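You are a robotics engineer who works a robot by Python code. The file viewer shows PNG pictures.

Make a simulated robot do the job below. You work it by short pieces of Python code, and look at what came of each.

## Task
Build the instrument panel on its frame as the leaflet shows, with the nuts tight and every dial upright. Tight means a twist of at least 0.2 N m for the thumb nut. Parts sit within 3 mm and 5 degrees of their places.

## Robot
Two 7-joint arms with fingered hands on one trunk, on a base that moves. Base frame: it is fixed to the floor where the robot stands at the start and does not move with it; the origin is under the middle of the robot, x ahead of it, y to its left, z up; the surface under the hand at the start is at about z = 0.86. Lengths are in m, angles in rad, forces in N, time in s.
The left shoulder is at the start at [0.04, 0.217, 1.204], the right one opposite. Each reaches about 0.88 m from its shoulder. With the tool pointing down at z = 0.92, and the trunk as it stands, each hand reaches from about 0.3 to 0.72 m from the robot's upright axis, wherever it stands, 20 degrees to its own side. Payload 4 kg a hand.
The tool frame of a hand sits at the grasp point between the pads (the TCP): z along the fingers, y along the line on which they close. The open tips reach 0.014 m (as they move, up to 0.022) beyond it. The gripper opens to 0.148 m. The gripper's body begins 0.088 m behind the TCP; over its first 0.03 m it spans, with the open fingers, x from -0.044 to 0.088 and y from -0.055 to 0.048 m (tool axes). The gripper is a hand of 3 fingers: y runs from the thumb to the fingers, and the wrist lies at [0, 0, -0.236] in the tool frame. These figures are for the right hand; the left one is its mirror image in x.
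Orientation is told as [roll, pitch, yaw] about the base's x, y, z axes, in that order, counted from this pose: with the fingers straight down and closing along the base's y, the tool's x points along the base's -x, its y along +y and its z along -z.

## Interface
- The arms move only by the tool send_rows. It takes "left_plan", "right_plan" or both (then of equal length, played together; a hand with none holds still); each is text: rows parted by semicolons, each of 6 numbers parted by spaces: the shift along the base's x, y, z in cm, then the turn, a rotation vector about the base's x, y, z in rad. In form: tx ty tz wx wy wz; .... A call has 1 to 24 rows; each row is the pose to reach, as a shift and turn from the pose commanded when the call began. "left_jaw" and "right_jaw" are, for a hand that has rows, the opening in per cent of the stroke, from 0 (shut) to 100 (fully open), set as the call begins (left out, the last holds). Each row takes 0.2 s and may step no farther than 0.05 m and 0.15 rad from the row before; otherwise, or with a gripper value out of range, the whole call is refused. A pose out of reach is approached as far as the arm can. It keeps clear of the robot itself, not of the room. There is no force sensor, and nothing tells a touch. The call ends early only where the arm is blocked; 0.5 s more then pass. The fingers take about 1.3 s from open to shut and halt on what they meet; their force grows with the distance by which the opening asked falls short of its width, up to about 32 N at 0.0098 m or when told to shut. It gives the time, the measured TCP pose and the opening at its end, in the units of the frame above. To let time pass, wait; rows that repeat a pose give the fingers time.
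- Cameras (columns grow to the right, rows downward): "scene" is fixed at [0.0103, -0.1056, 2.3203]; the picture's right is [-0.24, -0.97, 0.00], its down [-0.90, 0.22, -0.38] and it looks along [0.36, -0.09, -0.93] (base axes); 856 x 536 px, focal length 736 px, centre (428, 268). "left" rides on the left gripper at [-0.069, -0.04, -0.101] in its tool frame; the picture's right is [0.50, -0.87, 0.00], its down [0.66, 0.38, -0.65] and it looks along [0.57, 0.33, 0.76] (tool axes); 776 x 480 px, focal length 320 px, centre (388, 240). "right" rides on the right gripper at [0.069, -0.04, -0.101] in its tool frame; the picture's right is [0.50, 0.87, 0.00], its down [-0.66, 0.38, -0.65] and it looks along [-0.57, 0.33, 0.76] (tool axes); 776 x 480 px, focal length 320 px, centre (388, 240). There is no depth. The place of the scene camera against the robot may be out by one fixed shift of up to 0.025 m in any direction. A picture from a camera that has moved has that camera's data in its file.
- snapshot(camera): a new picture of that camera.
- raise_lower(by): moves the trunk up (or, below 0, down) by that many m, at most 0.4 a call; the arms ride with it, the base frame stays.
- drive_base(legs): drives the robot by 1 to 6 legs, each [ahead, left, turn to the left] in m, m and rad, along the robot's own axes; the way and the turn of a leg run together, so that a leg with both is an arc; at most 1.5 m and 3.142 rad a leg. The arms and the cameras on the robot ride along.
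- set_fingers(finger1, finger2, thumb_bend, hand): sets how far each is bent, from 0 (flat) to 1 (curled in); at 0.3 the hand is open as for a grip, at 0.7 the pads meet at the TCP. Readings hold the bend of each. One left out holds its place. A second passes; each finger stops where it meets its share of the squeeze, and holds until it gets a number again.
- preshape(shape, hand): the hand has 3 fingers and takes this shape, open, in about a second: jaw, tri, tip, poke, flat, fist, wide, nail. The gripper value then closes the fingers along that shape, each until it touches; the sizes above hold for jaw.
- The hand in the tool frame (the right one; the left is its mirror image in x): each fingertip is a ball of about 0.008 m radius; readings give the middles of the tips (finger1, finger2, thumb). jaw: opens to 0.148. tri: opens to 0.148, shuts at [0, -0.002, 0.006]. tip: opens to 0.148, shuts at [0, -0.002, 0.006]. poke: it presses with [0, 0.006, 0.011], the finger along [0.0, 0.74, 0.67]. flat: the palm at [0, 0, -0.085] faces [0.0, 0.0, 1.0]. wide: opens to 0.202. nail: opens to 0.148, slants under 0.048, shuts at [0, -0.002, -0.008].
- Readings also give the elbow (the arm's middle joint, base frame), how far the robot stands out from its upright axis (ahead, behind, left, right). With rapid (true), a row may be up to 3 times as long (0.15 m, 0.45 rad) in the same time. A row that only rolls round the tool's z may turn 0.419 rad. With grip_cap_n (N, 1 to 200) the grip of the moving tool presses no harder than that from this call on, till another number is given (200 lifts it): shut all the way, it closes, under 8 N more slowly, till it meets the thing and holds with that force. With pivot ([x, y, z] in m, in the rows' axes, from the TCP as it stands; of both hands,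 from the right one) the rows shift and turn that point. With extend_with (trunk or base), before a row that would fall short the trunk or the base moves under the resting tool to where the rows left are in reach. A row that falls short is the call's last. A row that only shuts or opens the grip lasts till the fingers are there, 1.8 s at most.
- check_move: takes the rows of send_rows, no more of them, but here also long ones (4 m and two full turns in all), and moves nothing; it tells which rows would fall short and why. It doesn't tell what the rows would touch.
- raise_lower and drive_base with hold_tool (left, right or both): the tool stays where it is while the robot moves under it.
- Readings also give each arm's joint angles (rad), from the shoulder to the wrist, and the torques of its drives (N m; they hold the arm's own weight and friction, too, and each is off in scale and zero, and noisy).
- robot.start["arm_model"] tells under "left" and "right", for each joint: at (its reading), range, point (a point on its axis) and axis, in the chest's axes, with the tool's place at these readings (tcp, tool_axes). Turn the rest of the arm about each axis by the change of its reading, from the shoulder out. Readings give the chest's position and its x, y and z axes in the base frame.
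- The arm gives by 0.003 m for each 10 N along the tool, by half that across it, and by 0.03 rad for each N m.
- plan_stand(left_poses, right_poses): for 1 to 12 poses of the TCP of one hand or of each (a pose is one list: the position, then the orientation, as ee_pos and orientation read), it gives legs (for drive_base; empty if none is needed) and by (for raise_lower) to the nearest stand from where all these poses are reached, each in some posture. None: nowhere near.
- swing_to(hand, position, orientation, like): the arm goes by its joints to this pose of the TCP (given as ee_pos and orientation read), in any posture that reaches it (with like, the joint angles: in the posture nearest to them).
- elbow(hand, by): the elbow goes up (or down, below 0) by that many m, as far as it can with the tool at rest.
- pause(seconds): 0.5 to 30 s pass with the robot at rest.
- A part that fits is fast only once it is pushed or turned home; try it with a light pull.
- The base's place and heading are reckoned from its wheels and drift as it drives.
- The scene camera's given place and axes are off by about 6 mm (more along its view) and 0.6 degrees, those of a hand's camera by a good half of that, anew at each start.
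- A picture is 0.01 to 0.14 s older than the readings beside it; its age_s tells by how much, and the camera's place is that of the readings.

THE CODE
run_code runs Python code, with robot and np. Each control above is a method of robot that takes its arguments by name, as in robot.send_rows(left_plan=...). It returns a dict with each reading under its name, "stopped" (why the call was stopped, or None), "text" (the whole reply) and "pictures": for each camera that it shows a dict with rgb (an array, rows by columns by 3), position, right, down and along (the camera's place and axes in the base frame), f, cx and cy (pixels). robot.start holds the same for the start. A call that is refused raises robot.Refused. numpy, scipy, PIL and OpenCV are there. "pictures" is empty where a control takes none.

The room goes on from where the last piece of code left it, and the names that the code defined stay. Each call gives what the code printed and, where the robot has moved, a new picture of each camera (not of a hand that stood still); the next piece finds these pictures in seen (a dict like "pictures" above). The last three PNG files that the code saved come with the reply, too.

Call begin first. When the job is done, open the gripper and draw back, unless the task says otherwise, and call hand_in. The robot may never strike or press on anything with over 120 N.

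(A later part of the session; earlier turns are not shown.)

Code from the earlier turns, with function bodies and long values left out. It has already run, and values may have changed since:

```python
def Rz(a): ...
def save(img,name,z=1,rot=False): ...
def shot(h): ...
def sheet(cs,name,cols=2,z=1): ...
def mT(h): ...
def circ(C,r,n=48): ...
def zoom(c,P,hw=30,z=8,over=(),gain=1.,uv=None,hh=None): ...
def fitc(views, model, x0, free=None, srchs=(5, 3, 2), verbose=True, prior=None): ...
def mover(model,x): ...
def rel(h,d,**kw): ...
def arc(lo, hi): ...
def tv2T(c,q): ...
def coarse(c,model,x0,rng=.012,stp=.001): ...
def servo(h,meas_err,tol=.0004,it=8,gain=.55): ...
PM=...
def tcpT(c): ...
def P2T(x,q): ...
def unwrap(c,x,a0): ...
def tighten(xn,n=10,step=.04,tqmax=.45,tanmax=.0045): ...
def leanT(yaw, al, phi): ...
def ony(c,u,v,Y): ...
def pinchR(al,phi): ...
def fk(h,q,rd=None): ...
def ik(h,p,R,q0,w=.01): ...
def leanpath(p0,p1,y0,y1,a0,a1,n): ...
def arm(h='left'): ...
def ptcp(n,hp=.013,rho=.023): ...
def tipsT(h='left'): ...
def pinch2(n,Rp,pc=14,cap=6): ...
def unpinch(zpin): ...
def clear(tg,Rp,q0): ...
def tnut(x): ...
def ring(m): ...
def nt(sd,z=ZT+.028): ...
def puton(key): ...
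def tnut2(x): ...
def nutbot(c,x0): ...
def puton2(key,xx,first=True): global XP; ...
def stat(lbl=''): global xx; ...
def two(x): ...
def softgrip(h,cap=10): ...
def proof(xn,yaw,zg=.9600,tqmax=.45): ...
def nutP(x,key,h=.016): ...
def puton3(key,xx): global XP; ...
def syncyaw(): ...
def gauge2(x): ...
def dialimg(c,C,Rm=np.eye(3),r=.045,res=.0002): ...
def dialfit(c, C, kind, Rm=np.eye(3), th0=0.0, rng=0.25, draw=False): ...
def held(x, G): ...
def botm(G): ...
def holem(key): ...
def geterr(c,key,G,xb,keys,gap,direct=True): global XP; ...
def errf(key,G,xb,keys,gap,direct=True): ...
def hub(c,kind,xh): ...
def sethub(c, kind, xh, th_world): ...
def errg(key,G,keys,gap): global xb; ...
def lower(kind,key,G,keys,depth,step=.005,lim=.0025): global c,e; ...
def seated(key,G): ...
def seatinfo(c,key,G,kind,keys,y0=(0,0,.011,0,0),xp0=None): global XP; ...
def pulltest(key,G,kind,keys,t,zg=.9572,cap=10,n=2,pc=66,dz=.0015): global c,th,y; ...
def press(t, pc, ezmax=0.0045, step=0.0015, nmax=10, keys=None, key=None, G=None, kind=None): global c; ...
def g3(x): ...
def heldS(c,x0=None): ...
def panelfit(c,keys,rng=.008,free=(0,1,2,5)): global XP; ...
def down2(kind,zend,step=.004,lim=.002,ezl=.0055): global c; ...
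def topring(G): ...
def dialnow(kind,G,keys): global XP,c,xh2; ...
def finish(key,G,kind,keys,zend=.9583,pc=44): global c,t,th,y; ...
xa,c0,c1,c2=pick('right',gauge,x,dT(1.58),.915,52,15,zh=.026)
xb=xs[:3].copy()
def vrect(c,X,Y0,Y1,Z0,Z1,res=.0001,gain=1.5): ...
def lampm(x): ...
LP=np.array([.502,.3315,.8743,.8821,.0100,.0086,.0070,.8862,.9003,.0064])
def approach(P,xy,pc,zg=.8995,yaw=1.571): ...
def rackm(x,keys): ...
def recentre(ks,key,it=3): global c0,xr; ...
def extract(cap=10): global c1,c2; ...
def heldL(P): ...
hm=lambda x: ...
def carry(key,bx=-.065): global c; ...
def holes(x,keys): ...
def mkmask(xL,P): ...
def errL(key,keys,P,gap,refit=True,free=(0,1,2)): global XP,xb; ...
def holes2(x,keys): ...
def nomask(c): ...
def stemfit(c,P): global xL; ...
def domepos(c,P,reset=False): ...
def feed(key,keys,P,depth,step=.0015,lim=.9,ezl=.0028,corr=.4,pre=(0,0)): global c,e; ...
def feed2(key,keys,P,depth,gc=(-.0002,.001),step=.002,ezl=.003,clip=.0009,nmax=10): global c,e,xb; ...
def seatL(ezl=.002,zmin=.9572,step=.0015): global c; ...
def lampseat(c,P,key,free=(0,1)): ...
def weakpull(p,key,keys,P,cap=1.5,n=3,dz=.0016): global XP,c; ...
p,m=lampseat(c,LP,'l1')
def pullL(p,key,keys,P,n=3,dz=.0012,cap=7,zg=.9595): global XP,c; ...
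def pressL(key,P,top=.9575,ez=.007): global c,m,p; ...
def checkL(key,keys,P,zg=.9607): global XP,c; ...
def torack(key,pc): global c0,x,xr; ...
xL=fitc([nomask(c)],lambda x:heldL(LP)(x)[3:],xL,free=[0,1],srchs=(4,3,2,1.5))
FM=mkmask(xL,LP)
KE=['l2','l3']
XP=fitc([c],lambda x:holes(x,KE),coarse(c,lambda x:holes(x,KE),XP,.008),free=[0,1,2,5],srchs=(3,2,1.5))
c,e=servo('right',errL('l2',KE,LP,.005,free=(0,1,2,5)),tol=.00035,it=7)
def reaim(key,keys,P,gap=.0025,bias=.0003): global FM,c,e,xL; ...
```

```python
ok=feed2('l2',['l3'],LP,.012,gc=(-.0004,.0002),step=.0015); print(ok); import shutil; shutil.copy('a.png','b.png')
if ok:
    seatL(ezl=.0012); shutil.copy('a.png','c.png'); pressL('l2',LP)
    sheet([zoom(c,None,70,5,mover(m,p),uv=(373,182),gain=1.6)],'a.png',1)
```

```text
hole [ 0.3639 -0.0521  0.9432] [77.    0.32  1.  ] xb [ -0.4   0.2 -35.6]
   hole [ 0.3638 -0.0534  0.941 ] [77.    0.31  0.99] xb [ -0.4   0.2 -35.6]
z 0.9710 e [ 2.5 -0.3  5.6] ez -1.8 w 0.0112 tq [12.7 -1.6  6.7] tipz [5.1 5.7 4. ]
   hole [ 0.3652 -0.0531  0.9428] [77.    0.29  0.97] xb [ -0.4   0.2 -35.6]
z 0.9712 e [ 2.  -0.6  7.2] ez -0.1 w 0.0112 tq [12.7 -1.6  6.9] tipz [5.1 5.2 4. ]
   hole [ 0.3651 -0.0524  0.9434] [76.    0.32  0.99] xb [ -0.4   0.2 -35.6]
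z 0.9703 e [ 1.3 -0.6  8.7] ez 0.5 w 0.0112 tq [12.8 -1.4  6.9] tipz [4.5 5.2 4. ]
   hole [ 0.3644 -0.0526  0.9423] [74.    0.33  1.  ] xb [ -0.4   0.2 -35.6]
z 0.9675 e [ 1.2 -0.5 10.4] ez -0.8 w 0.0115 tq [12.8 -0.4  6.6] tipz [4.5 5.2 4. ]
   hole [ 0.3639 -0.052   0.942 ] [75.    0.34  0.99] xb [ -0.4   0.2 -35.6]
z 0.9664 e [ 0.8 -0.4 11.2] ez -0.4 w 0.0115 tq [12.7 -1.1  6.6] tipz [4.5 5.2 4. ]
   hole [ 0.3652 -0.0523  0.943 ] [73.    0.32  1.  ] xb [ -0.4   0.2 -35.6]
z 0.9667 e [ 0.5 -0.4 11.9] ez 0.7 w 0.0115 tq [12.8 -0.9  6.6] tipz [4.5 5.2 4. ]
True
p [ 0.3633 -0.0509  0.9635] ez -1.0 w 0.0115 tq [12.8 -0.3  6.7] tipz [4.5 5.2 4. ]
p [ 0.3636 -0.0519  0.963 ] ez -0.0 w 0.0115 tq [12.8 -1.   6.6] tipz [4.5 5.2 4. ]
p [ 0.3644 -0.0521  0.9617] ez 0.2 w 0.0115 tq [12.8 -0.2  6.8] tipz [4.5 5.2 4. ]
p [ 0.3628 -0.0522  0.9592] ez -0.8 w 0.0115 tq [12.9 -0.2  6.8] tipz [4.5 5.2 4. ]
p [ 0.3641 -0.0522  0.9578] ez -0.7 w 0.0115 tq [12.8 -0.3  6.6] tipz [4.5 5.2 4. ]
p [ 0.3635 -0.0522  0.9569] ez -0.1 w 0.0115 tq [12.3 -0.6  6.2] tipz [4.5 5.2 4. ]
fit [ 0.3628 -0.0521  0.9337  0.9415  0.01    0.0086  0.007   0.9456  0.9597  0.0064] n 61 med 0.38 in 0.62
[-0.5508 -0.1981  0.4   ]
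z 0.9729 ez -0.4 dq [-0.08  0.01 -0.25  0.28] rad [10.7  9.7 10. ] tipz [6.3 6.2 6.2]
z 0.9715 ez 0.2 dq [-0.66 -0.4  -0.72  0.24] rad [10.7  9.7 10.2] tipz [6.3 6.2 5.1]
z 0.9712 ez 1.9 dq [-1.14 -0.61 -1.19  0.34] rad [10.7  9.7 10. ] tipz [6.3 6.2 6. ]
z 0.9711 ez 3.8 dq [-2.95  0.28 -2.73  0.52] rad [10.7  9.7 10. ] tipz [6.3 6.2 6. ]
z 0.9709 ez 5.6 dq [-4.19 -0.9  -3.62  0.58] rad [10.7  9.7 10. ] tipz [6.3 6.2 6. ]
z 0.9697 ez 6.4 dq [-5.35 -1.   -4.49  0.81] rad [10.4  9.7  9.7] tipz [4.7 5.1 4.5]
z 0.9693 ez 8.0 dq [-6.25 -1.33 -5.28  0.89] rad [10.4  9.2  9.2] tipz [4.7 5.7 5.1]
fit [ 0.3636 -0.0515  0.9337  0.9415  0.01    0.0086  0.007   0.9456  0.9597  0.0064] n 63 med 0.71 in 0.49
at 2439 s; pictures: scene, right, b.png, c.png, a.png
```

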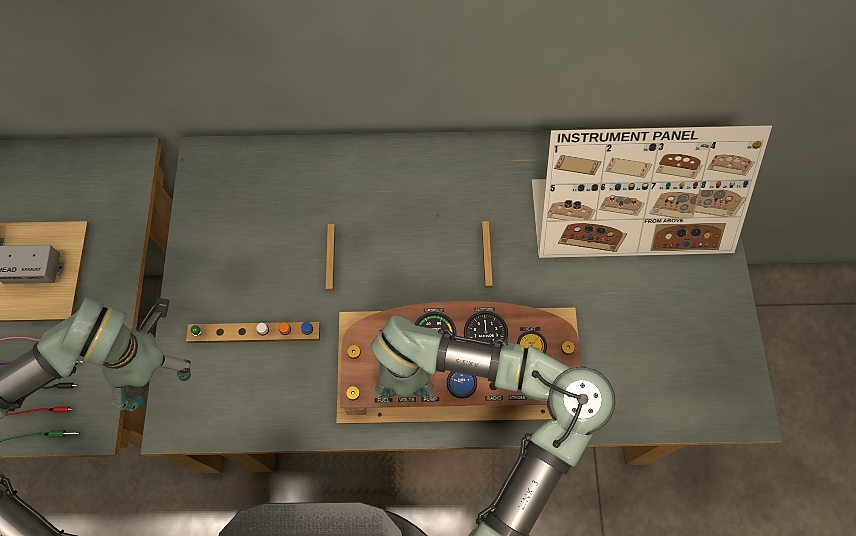

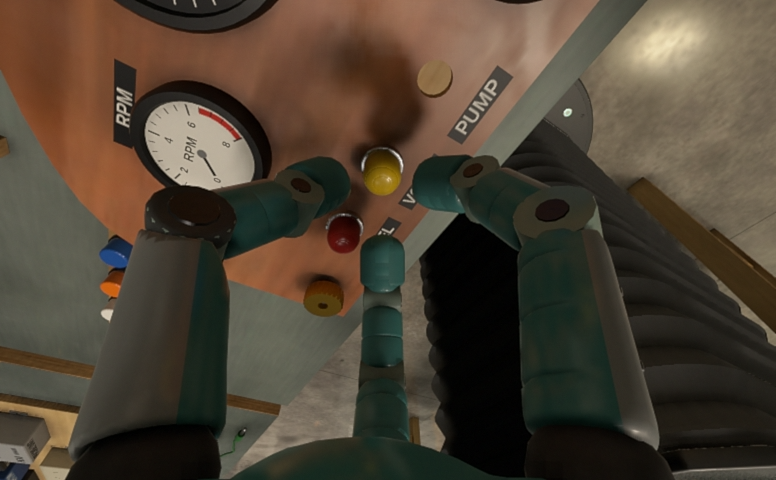

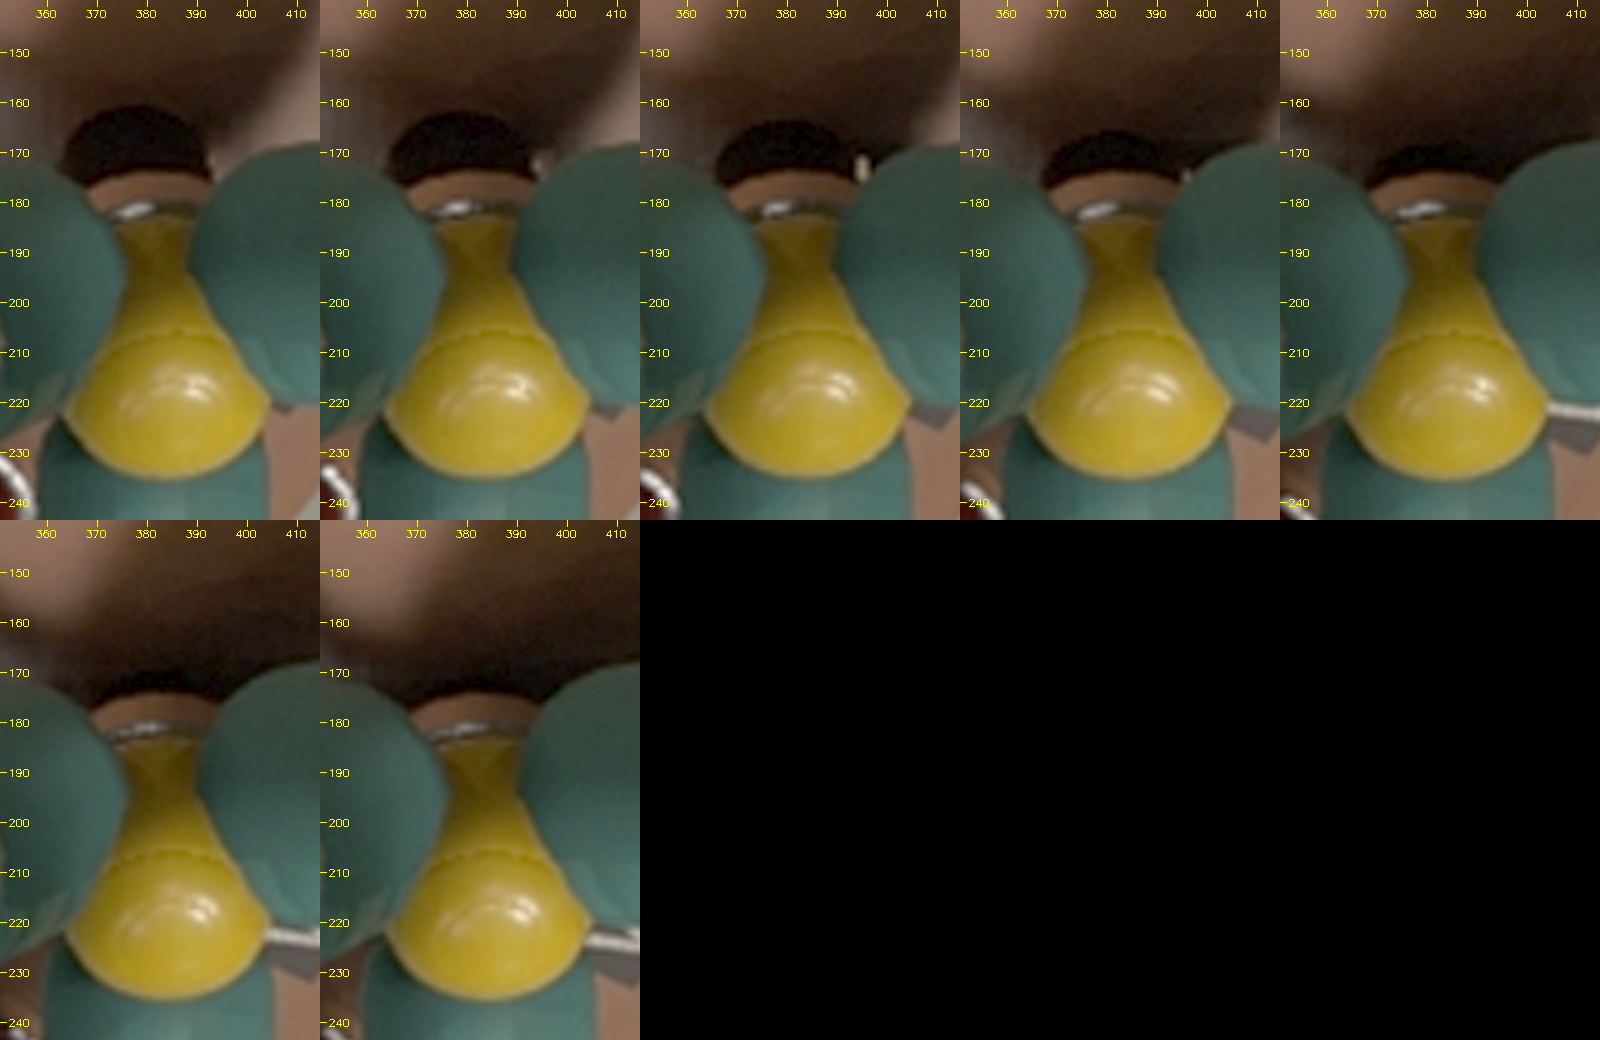

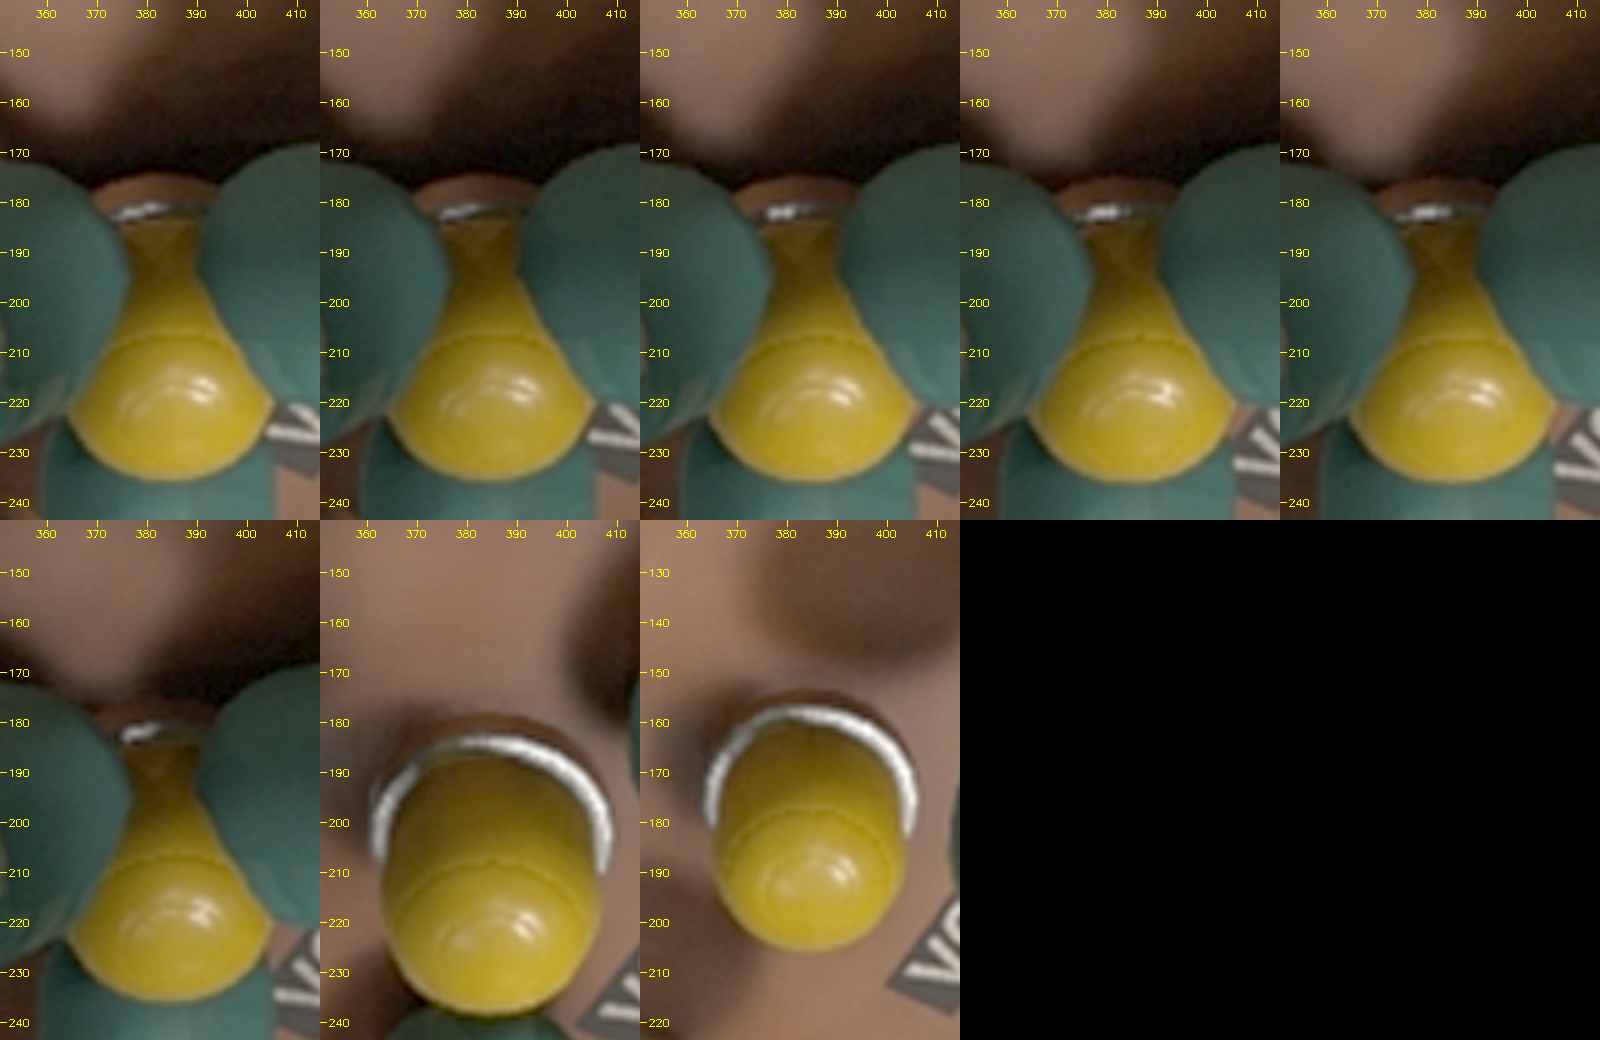

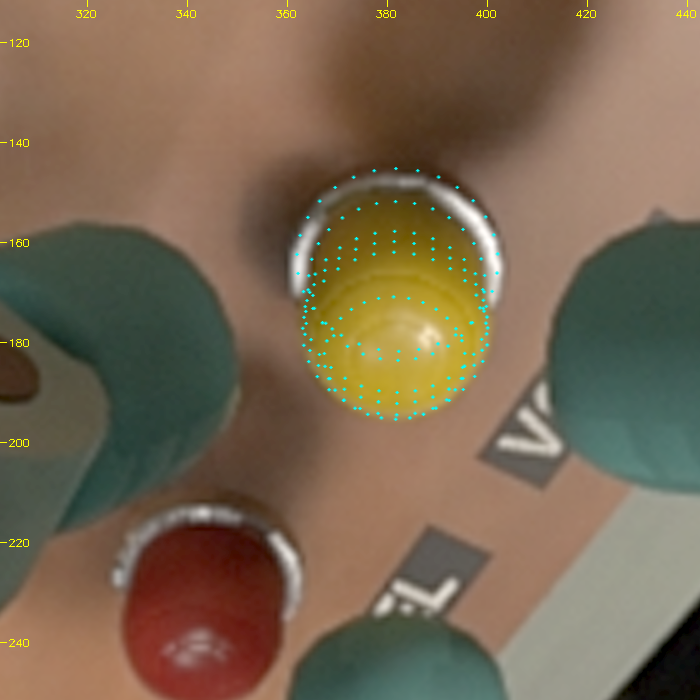

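```python
torack('green',21); recentre(None,'green'); print(mT('right')[0]); extract(cap=8)
zf=.8821-tcpT(c1)[0][2]; print(zf)
xL=fitc([nomask(c2)],heldL(LP),[0,.0005,zf,.0197,.0065,0,0],free=[0,1,3],srchs=(3,2,1.5))
```

```text
base [0.1022, 0.5041, -0.233] T [-0.0138  0.5142] -0.3499166265481811
fit [0.5031 0.3801 0.8743 0.8821 0.01   0.0086 0.007  0.8862 0.9003 0.0064] n 61 med 0.38 in 0.77
fit [0.503  0.3797 0.8743 0.8821 0.01   0.0086 0.007  0.8862 0.9003 0.0064] n 79 med 0.36 in 0.75
fine [ 0.362  -1.7922 -0.6   ]
fit [0.5034 0.3788 0.8743 0.8821 0.01   0.0086 0.007  0.8862 0.9003 0.0064] n 77 med 0.47 in 0.60
rel [0.1 0.8] z 0.8989
e [0.3 1.2] [76.    0.41  0.72]
e [-0.2  1.1] [77.    0.53  0.64]
e [-0.2 -0.2] [79.    0.42  0.78]
[0.5037 0.3802 0.8983]
right w 0.0155 bend [0.66, 0.67, 0.66] tips [[0.0125, 0.0091, 0.0055], [-0.0129, 0.0081, 0.0047], [-0.0009, -0.0126, 0.0052]]
ez -0.3 0.0155 [15.5 -0.2  7.3]
ez -1.8 0.0155 [15.4 -0.1  7.2]
ez 0.3 0.0155 [15.4 -0.1  7.3]
ez -0.7 0.0155 [15.4 -0.6  7.3]
right w 0.0155 bend [0.66, 0.67, 0.66] tips [[0.0125, 0.0091, 0.0055], [-0.0129, 0.0081, 0.0047], [-0.0009, -0.0126, 0.0052]]
-0.016199999999999992
fit [ 0.0003  0.0013 -0.0162  0.0205  0.0065  0.      0.    ] n 68 med 0.34 in 0.72
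at 2458 s; pictures: scene, right, left, a.png
```

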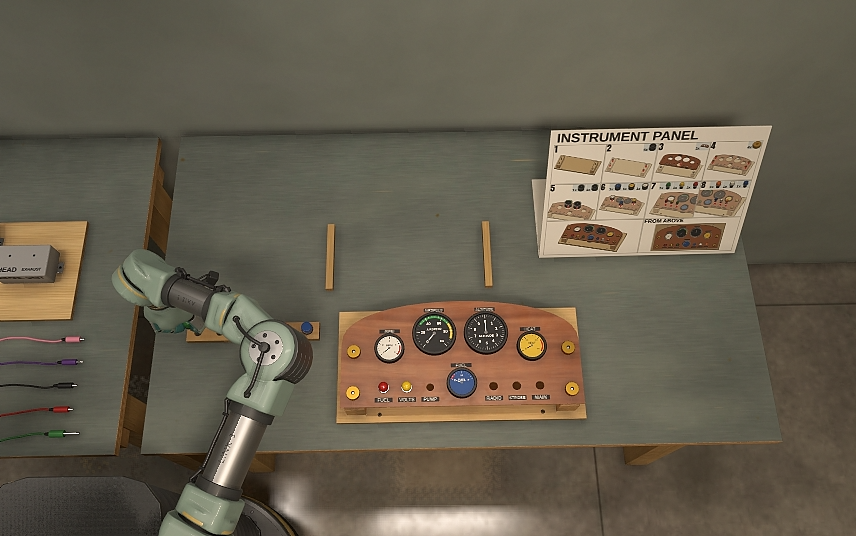

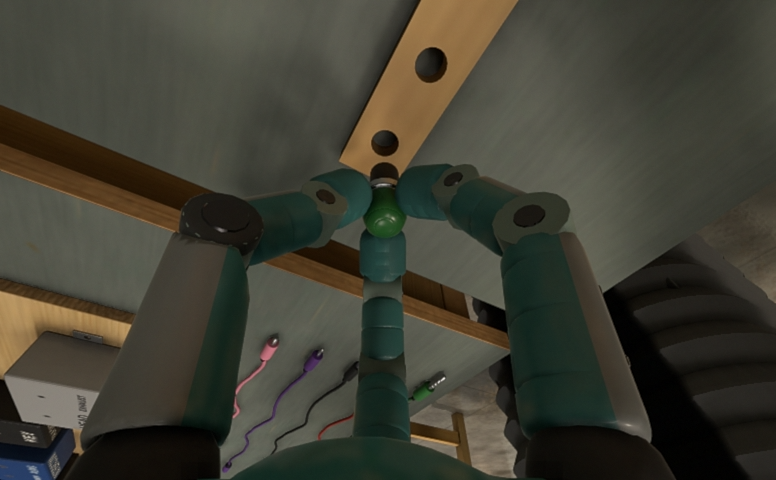

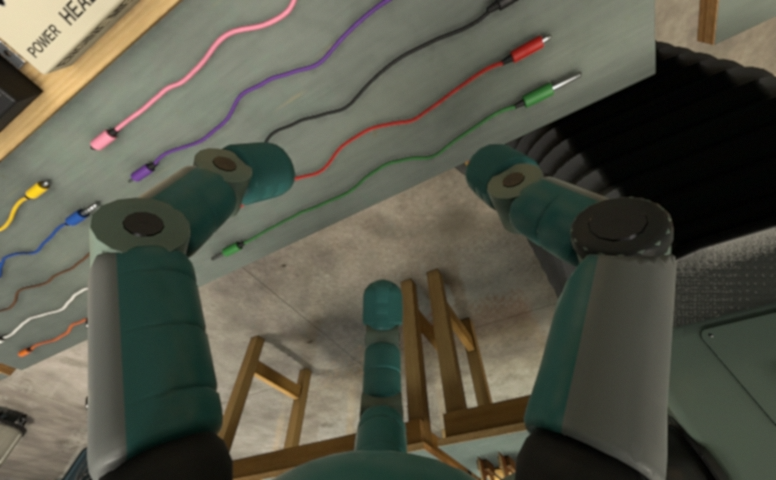

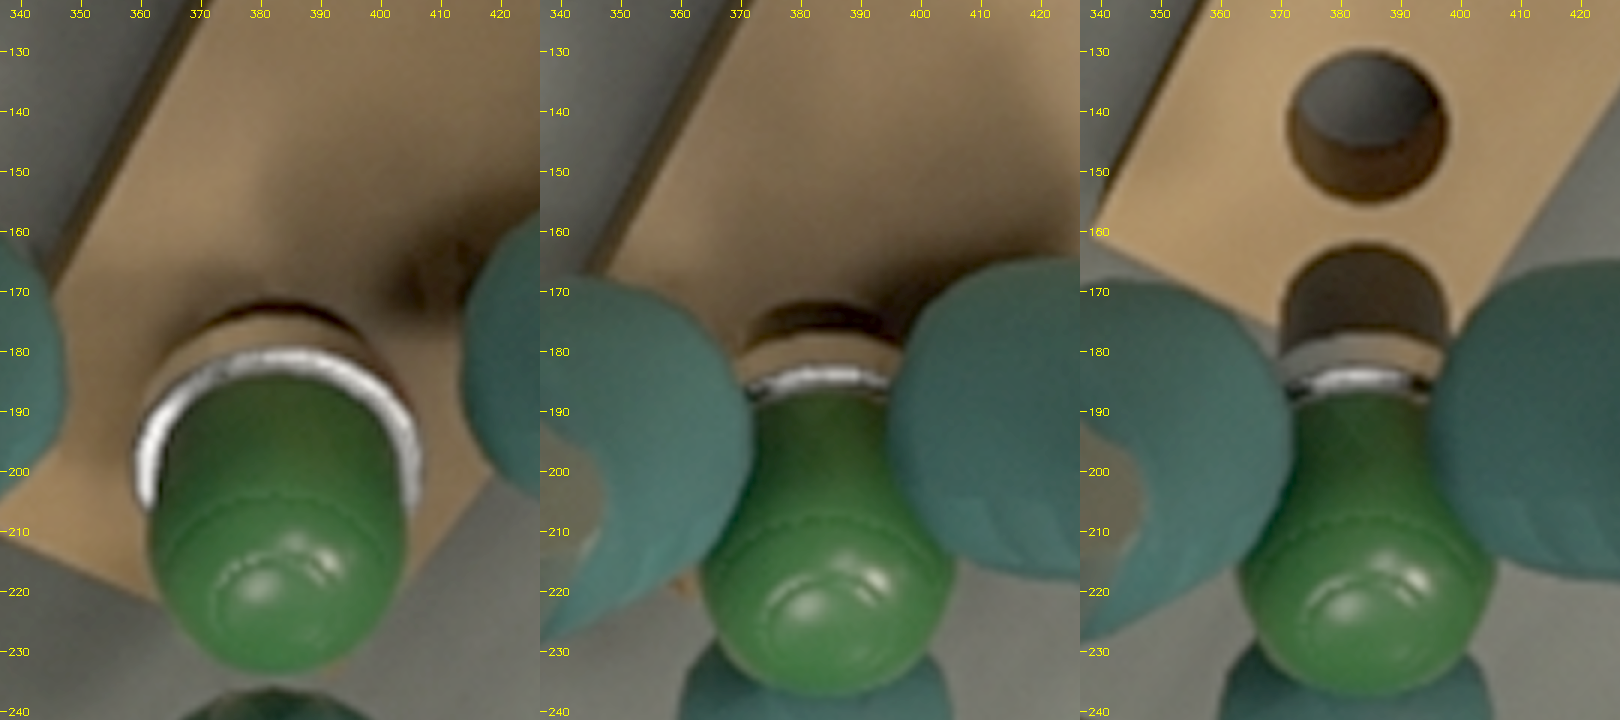

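```python
XP[:]=[0.3535,-0.157,0.9415,0,0,0.003]
carry('l3')
xL[2]=-.0166; xL[3]=.0187; xL=fitc([nomask(c)],lambda x:heldL(LP)(x)[3:],xL,free=[0,1],srchs=(4,3,2,1.5)); FM=mkmask(xL,LP); c['fm']=FM
EX={}
def holes(x,keys):
    Rm=Rz(x[5]); o=[]
    for k in keys:
        if k in EX:
            a,b,z,r=EX[k]; o+=[(np.array(x[:3])+Rm@[a,b,z],r,'g',1,arc(-1.1,-.15))]; continue
        a,b,r=PM[k]; C=np.array(x[:3])+Rm@[a,b,0]
        o+=[(C,r,'rgb',0,arc(.05,1.1)),(C,r,'g',1,arc(-1.1,-.25)),(C-[0,0,.005],r,'g',-1,arc(-1.1,-.5))]
    return o
def addEX(c,name,key,z,r):
    def m(y): EX[name]=(y[0],y[1],z,r); return holes(XP,[name])
    y0=np.array(PM[key][:2]); y=fitc([c],m,y0,srchs=(4,3,2,1.5)); EX[name]=(y[0],y[1],z,r); print(name,np.round((y-y0)*1e3,1))
XP=fitc([c],lambda x:holes(x,['l3']),coarse(c,lambda x:holes(x,['l3']),XP,.008),free=[0,1],srchs=(3,2,1.5))
addEX(c,'FG','fuel',.0105,.0281); addEX(c,'AG','air',.0105,.042); addEX(c,'RG','rpm',.0105,.0281)
KE=['l3','FG','AG','RG']
save(zoom(c,None,250,3,mover(lambda x:holes(x,KE),XP)+[circ(tv2T(c,heldL(LP)(xL)[3][0]),xL[4])],uv=(350,140),hh=140,gain=1.3),'a.png')
```

```text
base [-0.0544, 0.0618, -0.226] T [-0.0669  0.048 ] 0.05115383004339549
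right w 0.0132 bend [0.66, 0.67, 0.67] tips [[0.0129, 0.0081, 0.0062], [-0.0129, 0.0081, 0.0047], [0.0001, -0.014, 0.0068]]
fit [-0.0001  0.0012 -0.0166  0.0187  0.0065  0.      0.    ] n 32 med 0.14 in 1.00
fit [ 0.3511 -0.1582  0.9415  0.      0.      0.003 ] n 71 med 0.24 in 0.79
fit [0.0161 0.0003] n 33 med 0.20 in 0.73
FG [-0.7  0.3]
fit [0.1145 0.0497] n 22 med 0.30 in 0.95
AG [-0.2 -0.3]
fit [0.0871 0.1369] n 12 med 0.11 in 0.92
RG [ 0.4 -0.1]
at 2466 s; pictures: scene, right, left, a.png
```

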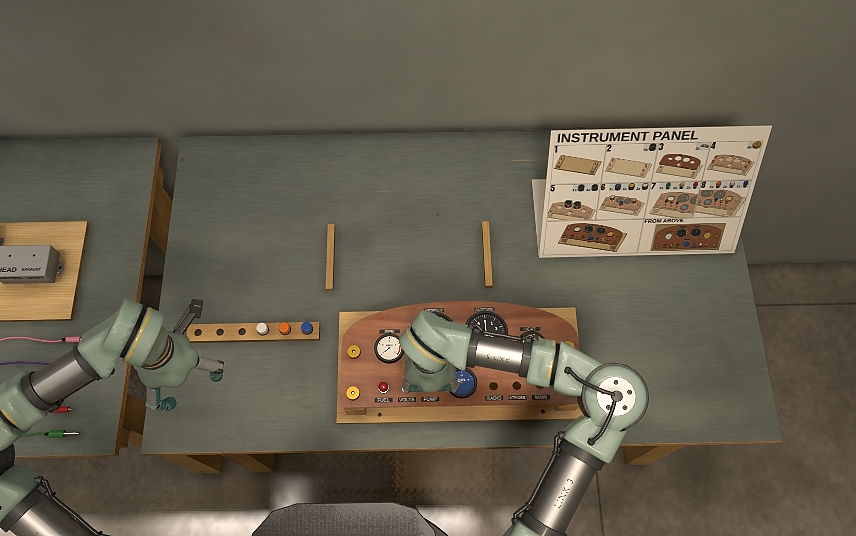

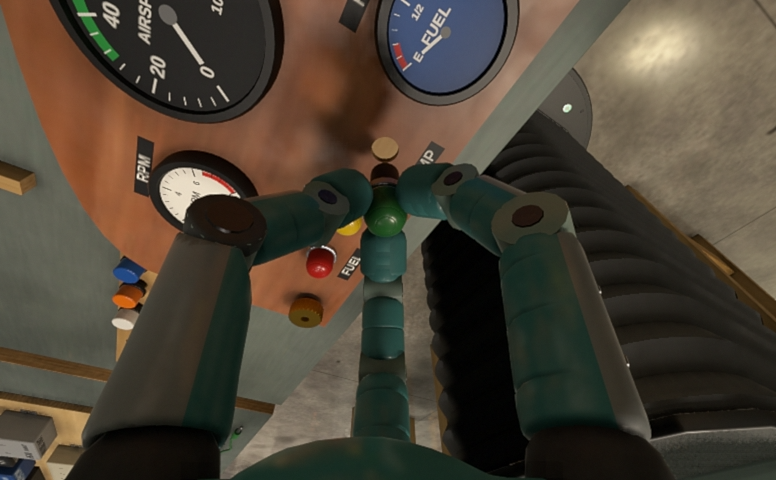

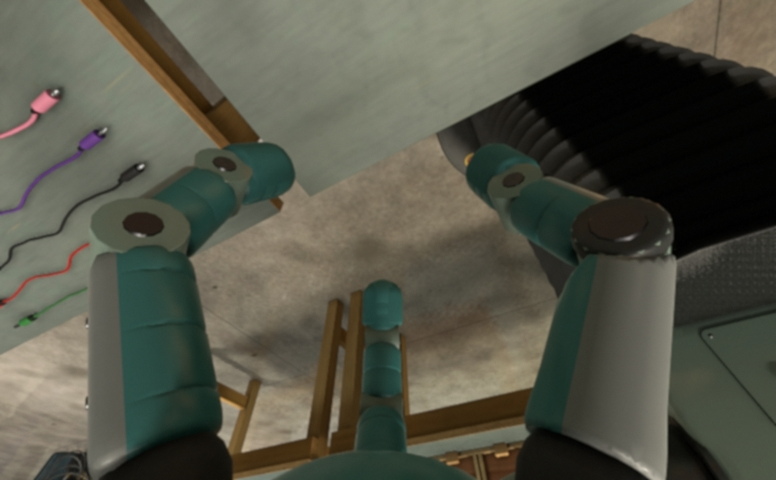

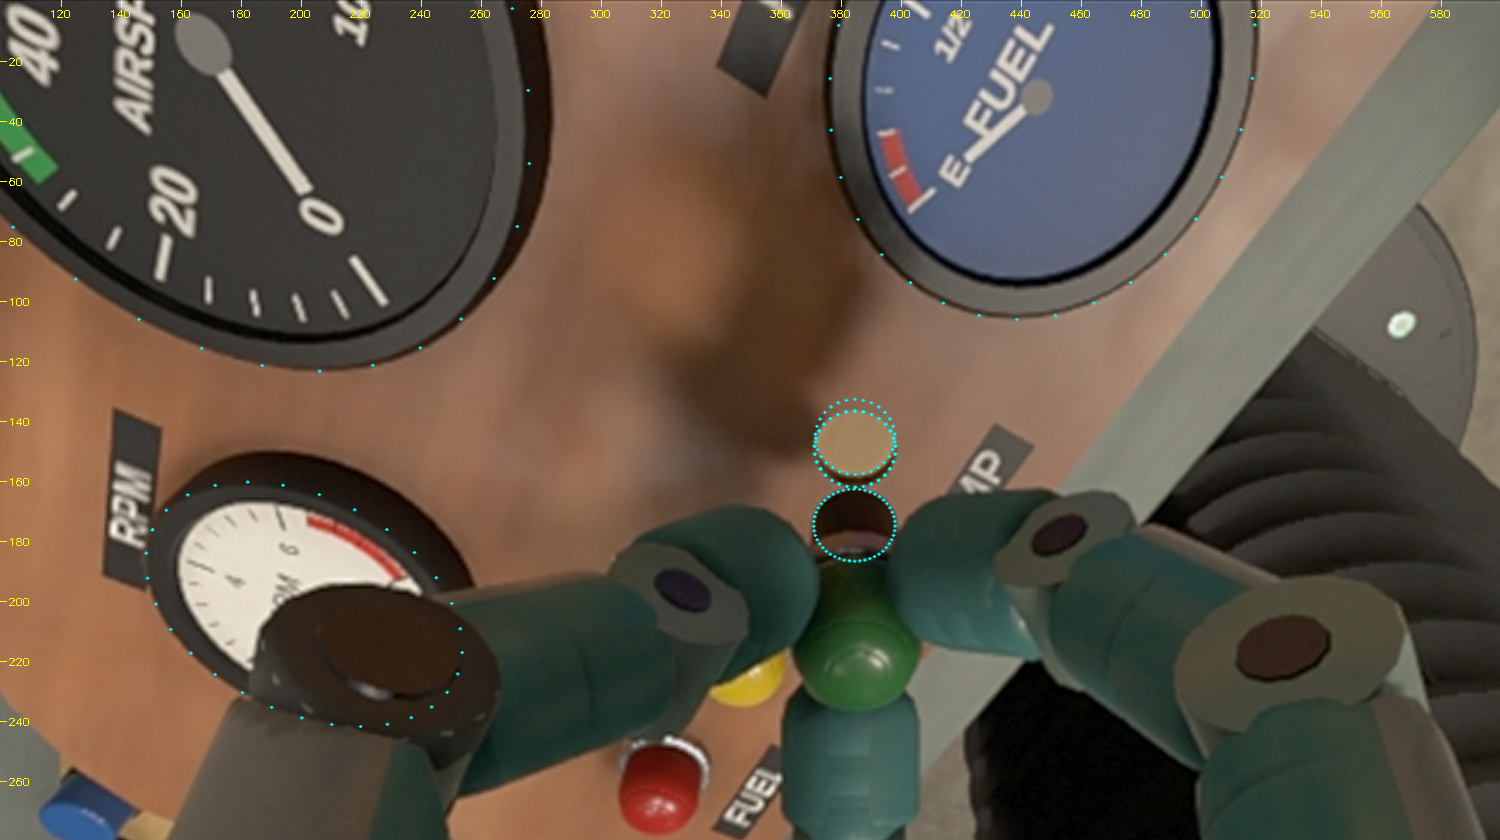

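```python
KE=['l3','FG','AG']
c,e=servo('right',errL('l3',KE,LP,.004,free=(0,1,2,5)),tol=.00035,it=7)
ok=feed('l3',KE,LP,.004,step=.0016,corr=.6,pre=np.clip(e[:2]*.6,-.0004,.0004)+[.0002,0]); print(ok)
```

```text
hole [ 0.3618 -0.0983  0.9417] [126.     0.25   0.84] xb [ -0.1    1.24 -35.3 ]
  err mm [  0.25  -0.42 -22.07] z 1.0031
   hole [ 0.3631 -0.0989  0.9397] [86.    0.12  0.84] xb [ -0.1    1.24 -35.3 ]
  err mm [ 0.97  0.21 -3.95] z 0.9830
   hole [ 0.3636 -0.099   0.9416] [81.    0.14  0.93] xb [ -0.12   1.32 -35.3 ]
  err mm [ 0.42 -0.53 -0.92] z 0.9818
   hole [ 0.363  -0.0982  0.9424] [81.    0.13  0.89] xb [ -0.1    1.31 -35.3 ]
  err mm [-0.7  -0.17 -0.51] z 0.9822
   hole [ 0.362  -0.0975  0.9422] [81.    0.12  0.89] xb [ -0.09   1.28 -35.3 ]
  err mm [-0.07 -0.29 -0.31] z 0.9818
   hole [ 0.362  -0.0975  0.9422] [80.    0.13  0.9 ] xb [ -0.09   1.28 -35.3 ]
   hole [ 0.363  -0.0983  0.9407] [78.    0.13  0.87] xb [ -0.09   1.28 -35.3 ]
z 0.9789 e [ 0.9 -0.1 -2.9] dome [ 0.03 -0.4  -0.04] ez -1.2 w 0.0133 tq [12.7 -0.7  6.9]
   hole [ 0.363  -0.0978  0.9424] [74.    0.15  0.89] xb [ -0.09   1.28 -35.3 ]
z 0.9794 e [-0.4  0.1 -1.7] dome [-0.08  0.18 -0.11] ez 0.9 w 0.0131 tq [13.3 -0.8  6.8]
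   hole [ 0.362  -0.0984  0.9408] [70.    0.15  0.84] xb [ -0.09   1.28 -35.3 ]
z 0.9770 e [-0.5 -0.1 -0.9] dome [-0.08  0.21 -0.11] ez 0.1 w 0.0131 tq [12.6 -1.5  6.8]
   hole [ 0.363  -0.0997  0.9415] [61.    0.23  0.87] xb [ -0.09   1.28 -35.3 ]
z 0.9759 e [ 0.9 -0.1  0.9] dome [-0.7   0.45 -0.43] ez 0.6 w 0.0126 tq [12.4 -1.8  6.5]
   hole [ 0.3623 -0.0986  0.9419] [53.    0.21  0.83] xb [ -0.09   1.28 -35.3 ]
z 0.9732 e [ 0.4 -0.1  4. ] dome [-0.51 -0.52 -0.41] ez -0.5 w 0.0122 tq [12.7 -1.7  6.9]
True
at 2472 s; pictures: scene, right, a.png
```

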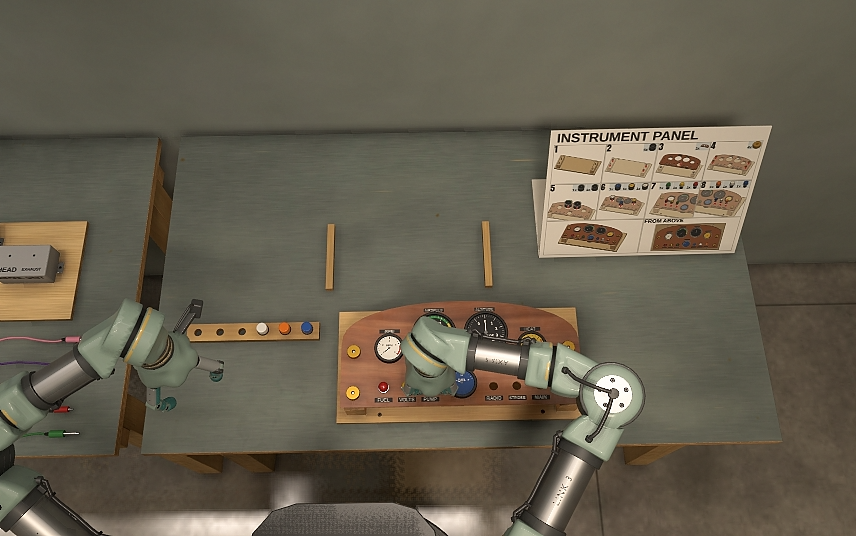

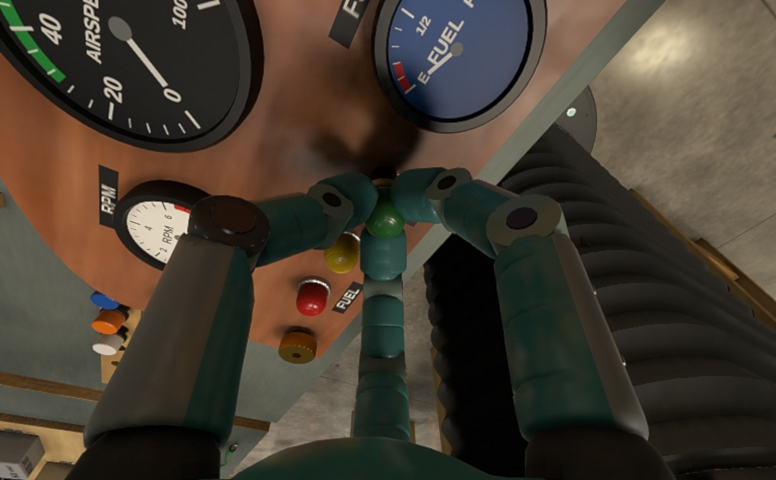

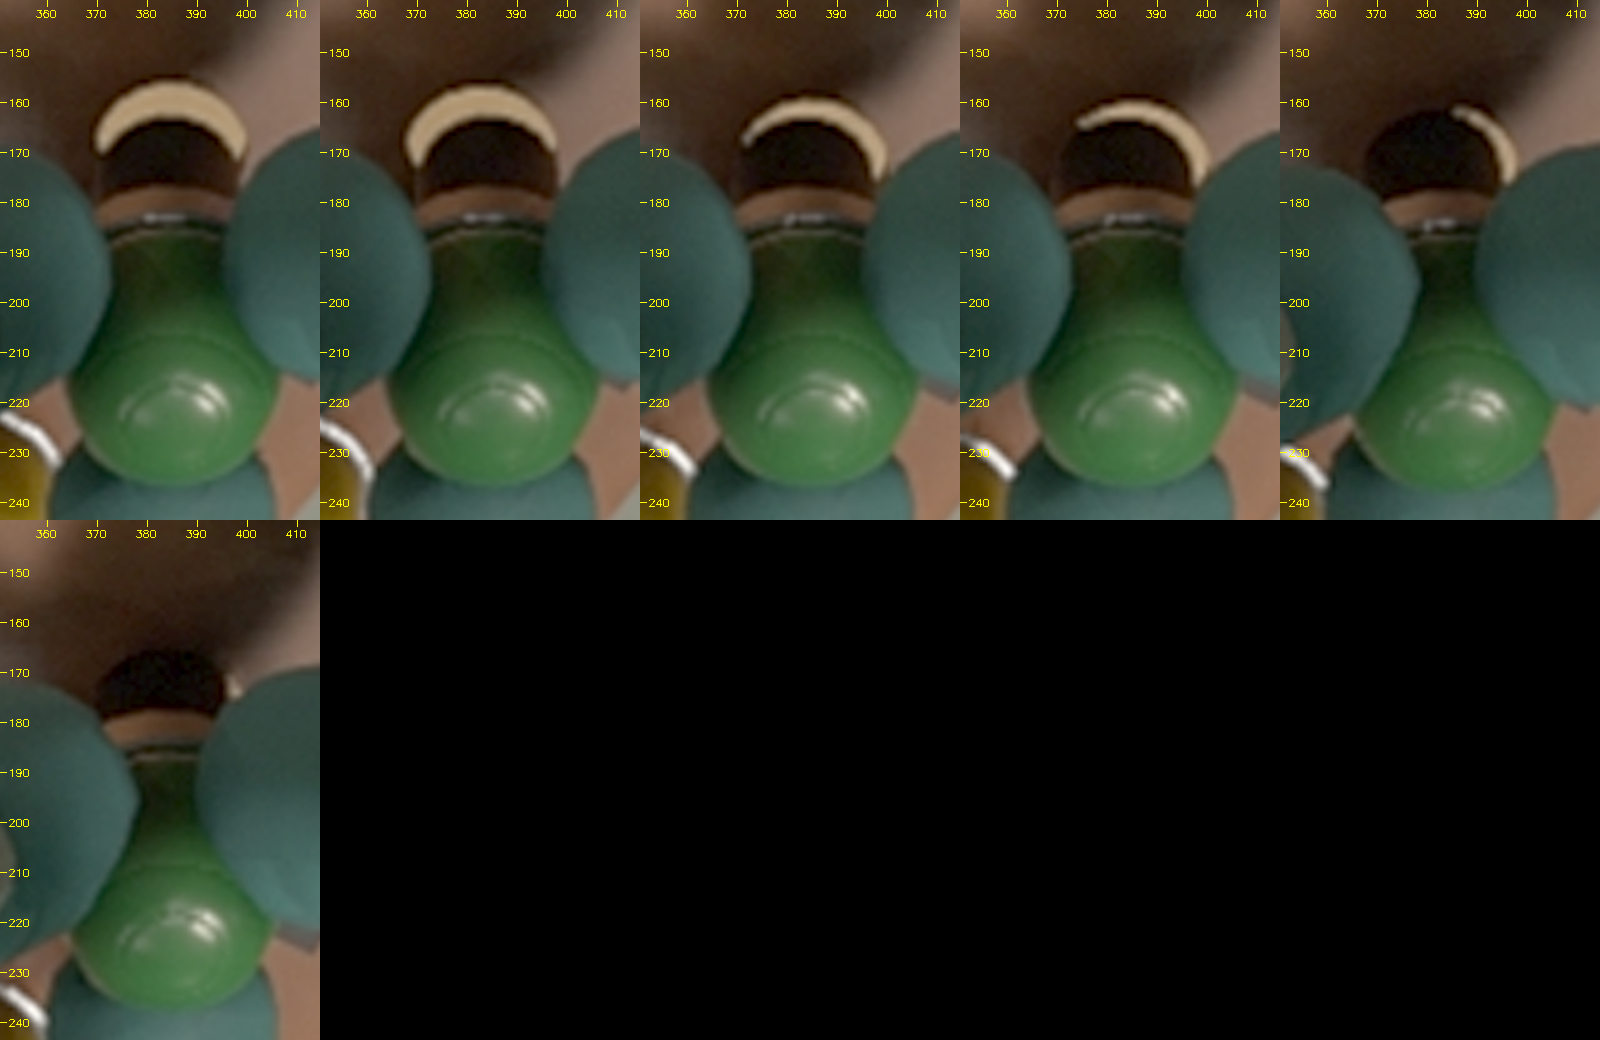

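```python
ok=feed2('l3',['FG','AG'],LP,.012,gc=(-.0001,.0011),step=.002); print(ok)
if ok:
    seatL(ezl=.0012,zmin=.957); shutil.copy('a.png','c.png'); pressL('l3',LP)
    sheet([zoom(c,None,90,4,mover(m,p),uv=(363,202),gain=1.6)],'a.png',1)
```

```text
hole [ 0.3623 -0.0986  0.9419] [52.    0.2   0.85] xb [ -0.1   1.1 -35.3]
   hole [ 0.3632 -0.0986  0.9413] [54.    0.2   0.81] xb [ -0.1   1.1 -35.3]
z 0.9707 e [ 0.4 -0.1  5.9] ez -1.0 w 0.0121 tq [12.7 -1.7  7. ] tipz [5.1 5.2 5.2]
   hole [ 0.3628 -0.0987  0.9416] [52.    0.17  0.83] xb [ -0.1   1.1 -35.3]
z 0.9699 e [0.4 0.2 7. ] ez 0.2 w 0.0121 tq [12.6 -0.6  6.8] tipz [5.1 5.2 5.2]
   hole [ 0.3638 -0.0989  0.9413] [51.    0.19  0.78] xb [ -0.1   1.1 -35.3]
z 0.9676 e [ 0. -0.  9.] ez -0.1 w 0.0121 tq [12.8 -1.5  6.8] tipz [5.1 5.2 5.2]
   hole [ 0.3631 -0.0985  0.9418] [51.    0.16  0.84] xb [ -0.1   1.1 -35.3]
z 0.9662 e [-0.3 -0.2 10.9] ez 0.5 w 0.0121 tq [12.8 -1.5  6.9] tipz [5.1 5.2 5.2]
   hole [ 0.3634 -0.0981  0.9416] [51.    0.15  0.88] xb [ -0.1   1.1 -35.3]
z 0.9649 e [-0.4  0.1 12. ] ez 0.3 w 0.0118 tq [12.8 -0.5  7. ] tipz [5.1 5.2 5.2]
True
p [ 0.3648 -0.0989  0.9637] ez 0.6 w 0.0117 tq [12.7 -1.5  6.8] tipz [5.1 5.2 5.2]
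p [ 0.3653 -0.0985  0.9622] ez 0.6 w 0.0117 tq [12.6 -1.6  6.8] tipz [5.1 5.2 5.2]
p [ 0.3655 -0.0973  0.9614] ez 1.3 w 0.0117 tq [12.6 -1.8  7. ] tipz [5.1 5.2 5.2]
fit [ 0.3629 -0.0991  0.9337  0.9415  0.01    0.0086  0.007   0.9456  0.9597  0.0064] n 64 med 0.32 in 0.80
[ 1.5532  0.2377 -0.2   ]
z 0.9722 ez 0.8 dq [-0.45  0.79 -0.58  0.31] rad [10.1 10.9 10. ] tipz [5.9 6.1 6.3]
z 0.9718 ez 2.4 dq [-1.54  0.68 -1.23  0.26] rad [10.1 11.1 10. ] tipz [5.9 5.4 6.3]
z 0.9712 ez 3.8 dq [-2.7   0.01 -2.56 -0.13] rad [10.1 11.1 10. ] tipz [5.9 5.4 6.3]
z 0.9709 ez 5.5 dq [-3.57  0.76 -2.93  0.54] rad [10.1 11.1 10. ] tipz [5.9 5.4 6.3]
z 0.9707 ez 7.3 dq [-4.76 -0.35 -4.26  0.09] rad [10.1 11.1 10. ] tipz [5.9 5.4 6.3]
fit [ 0.362  -0.0984  0.9337  0.9415  0.01    0.0086  0.007   0.9456  0.9597  0.0064] n 56 med 0.59 in 0.59
at 2488 s; pictures: scene, right, c.png, a.png
```

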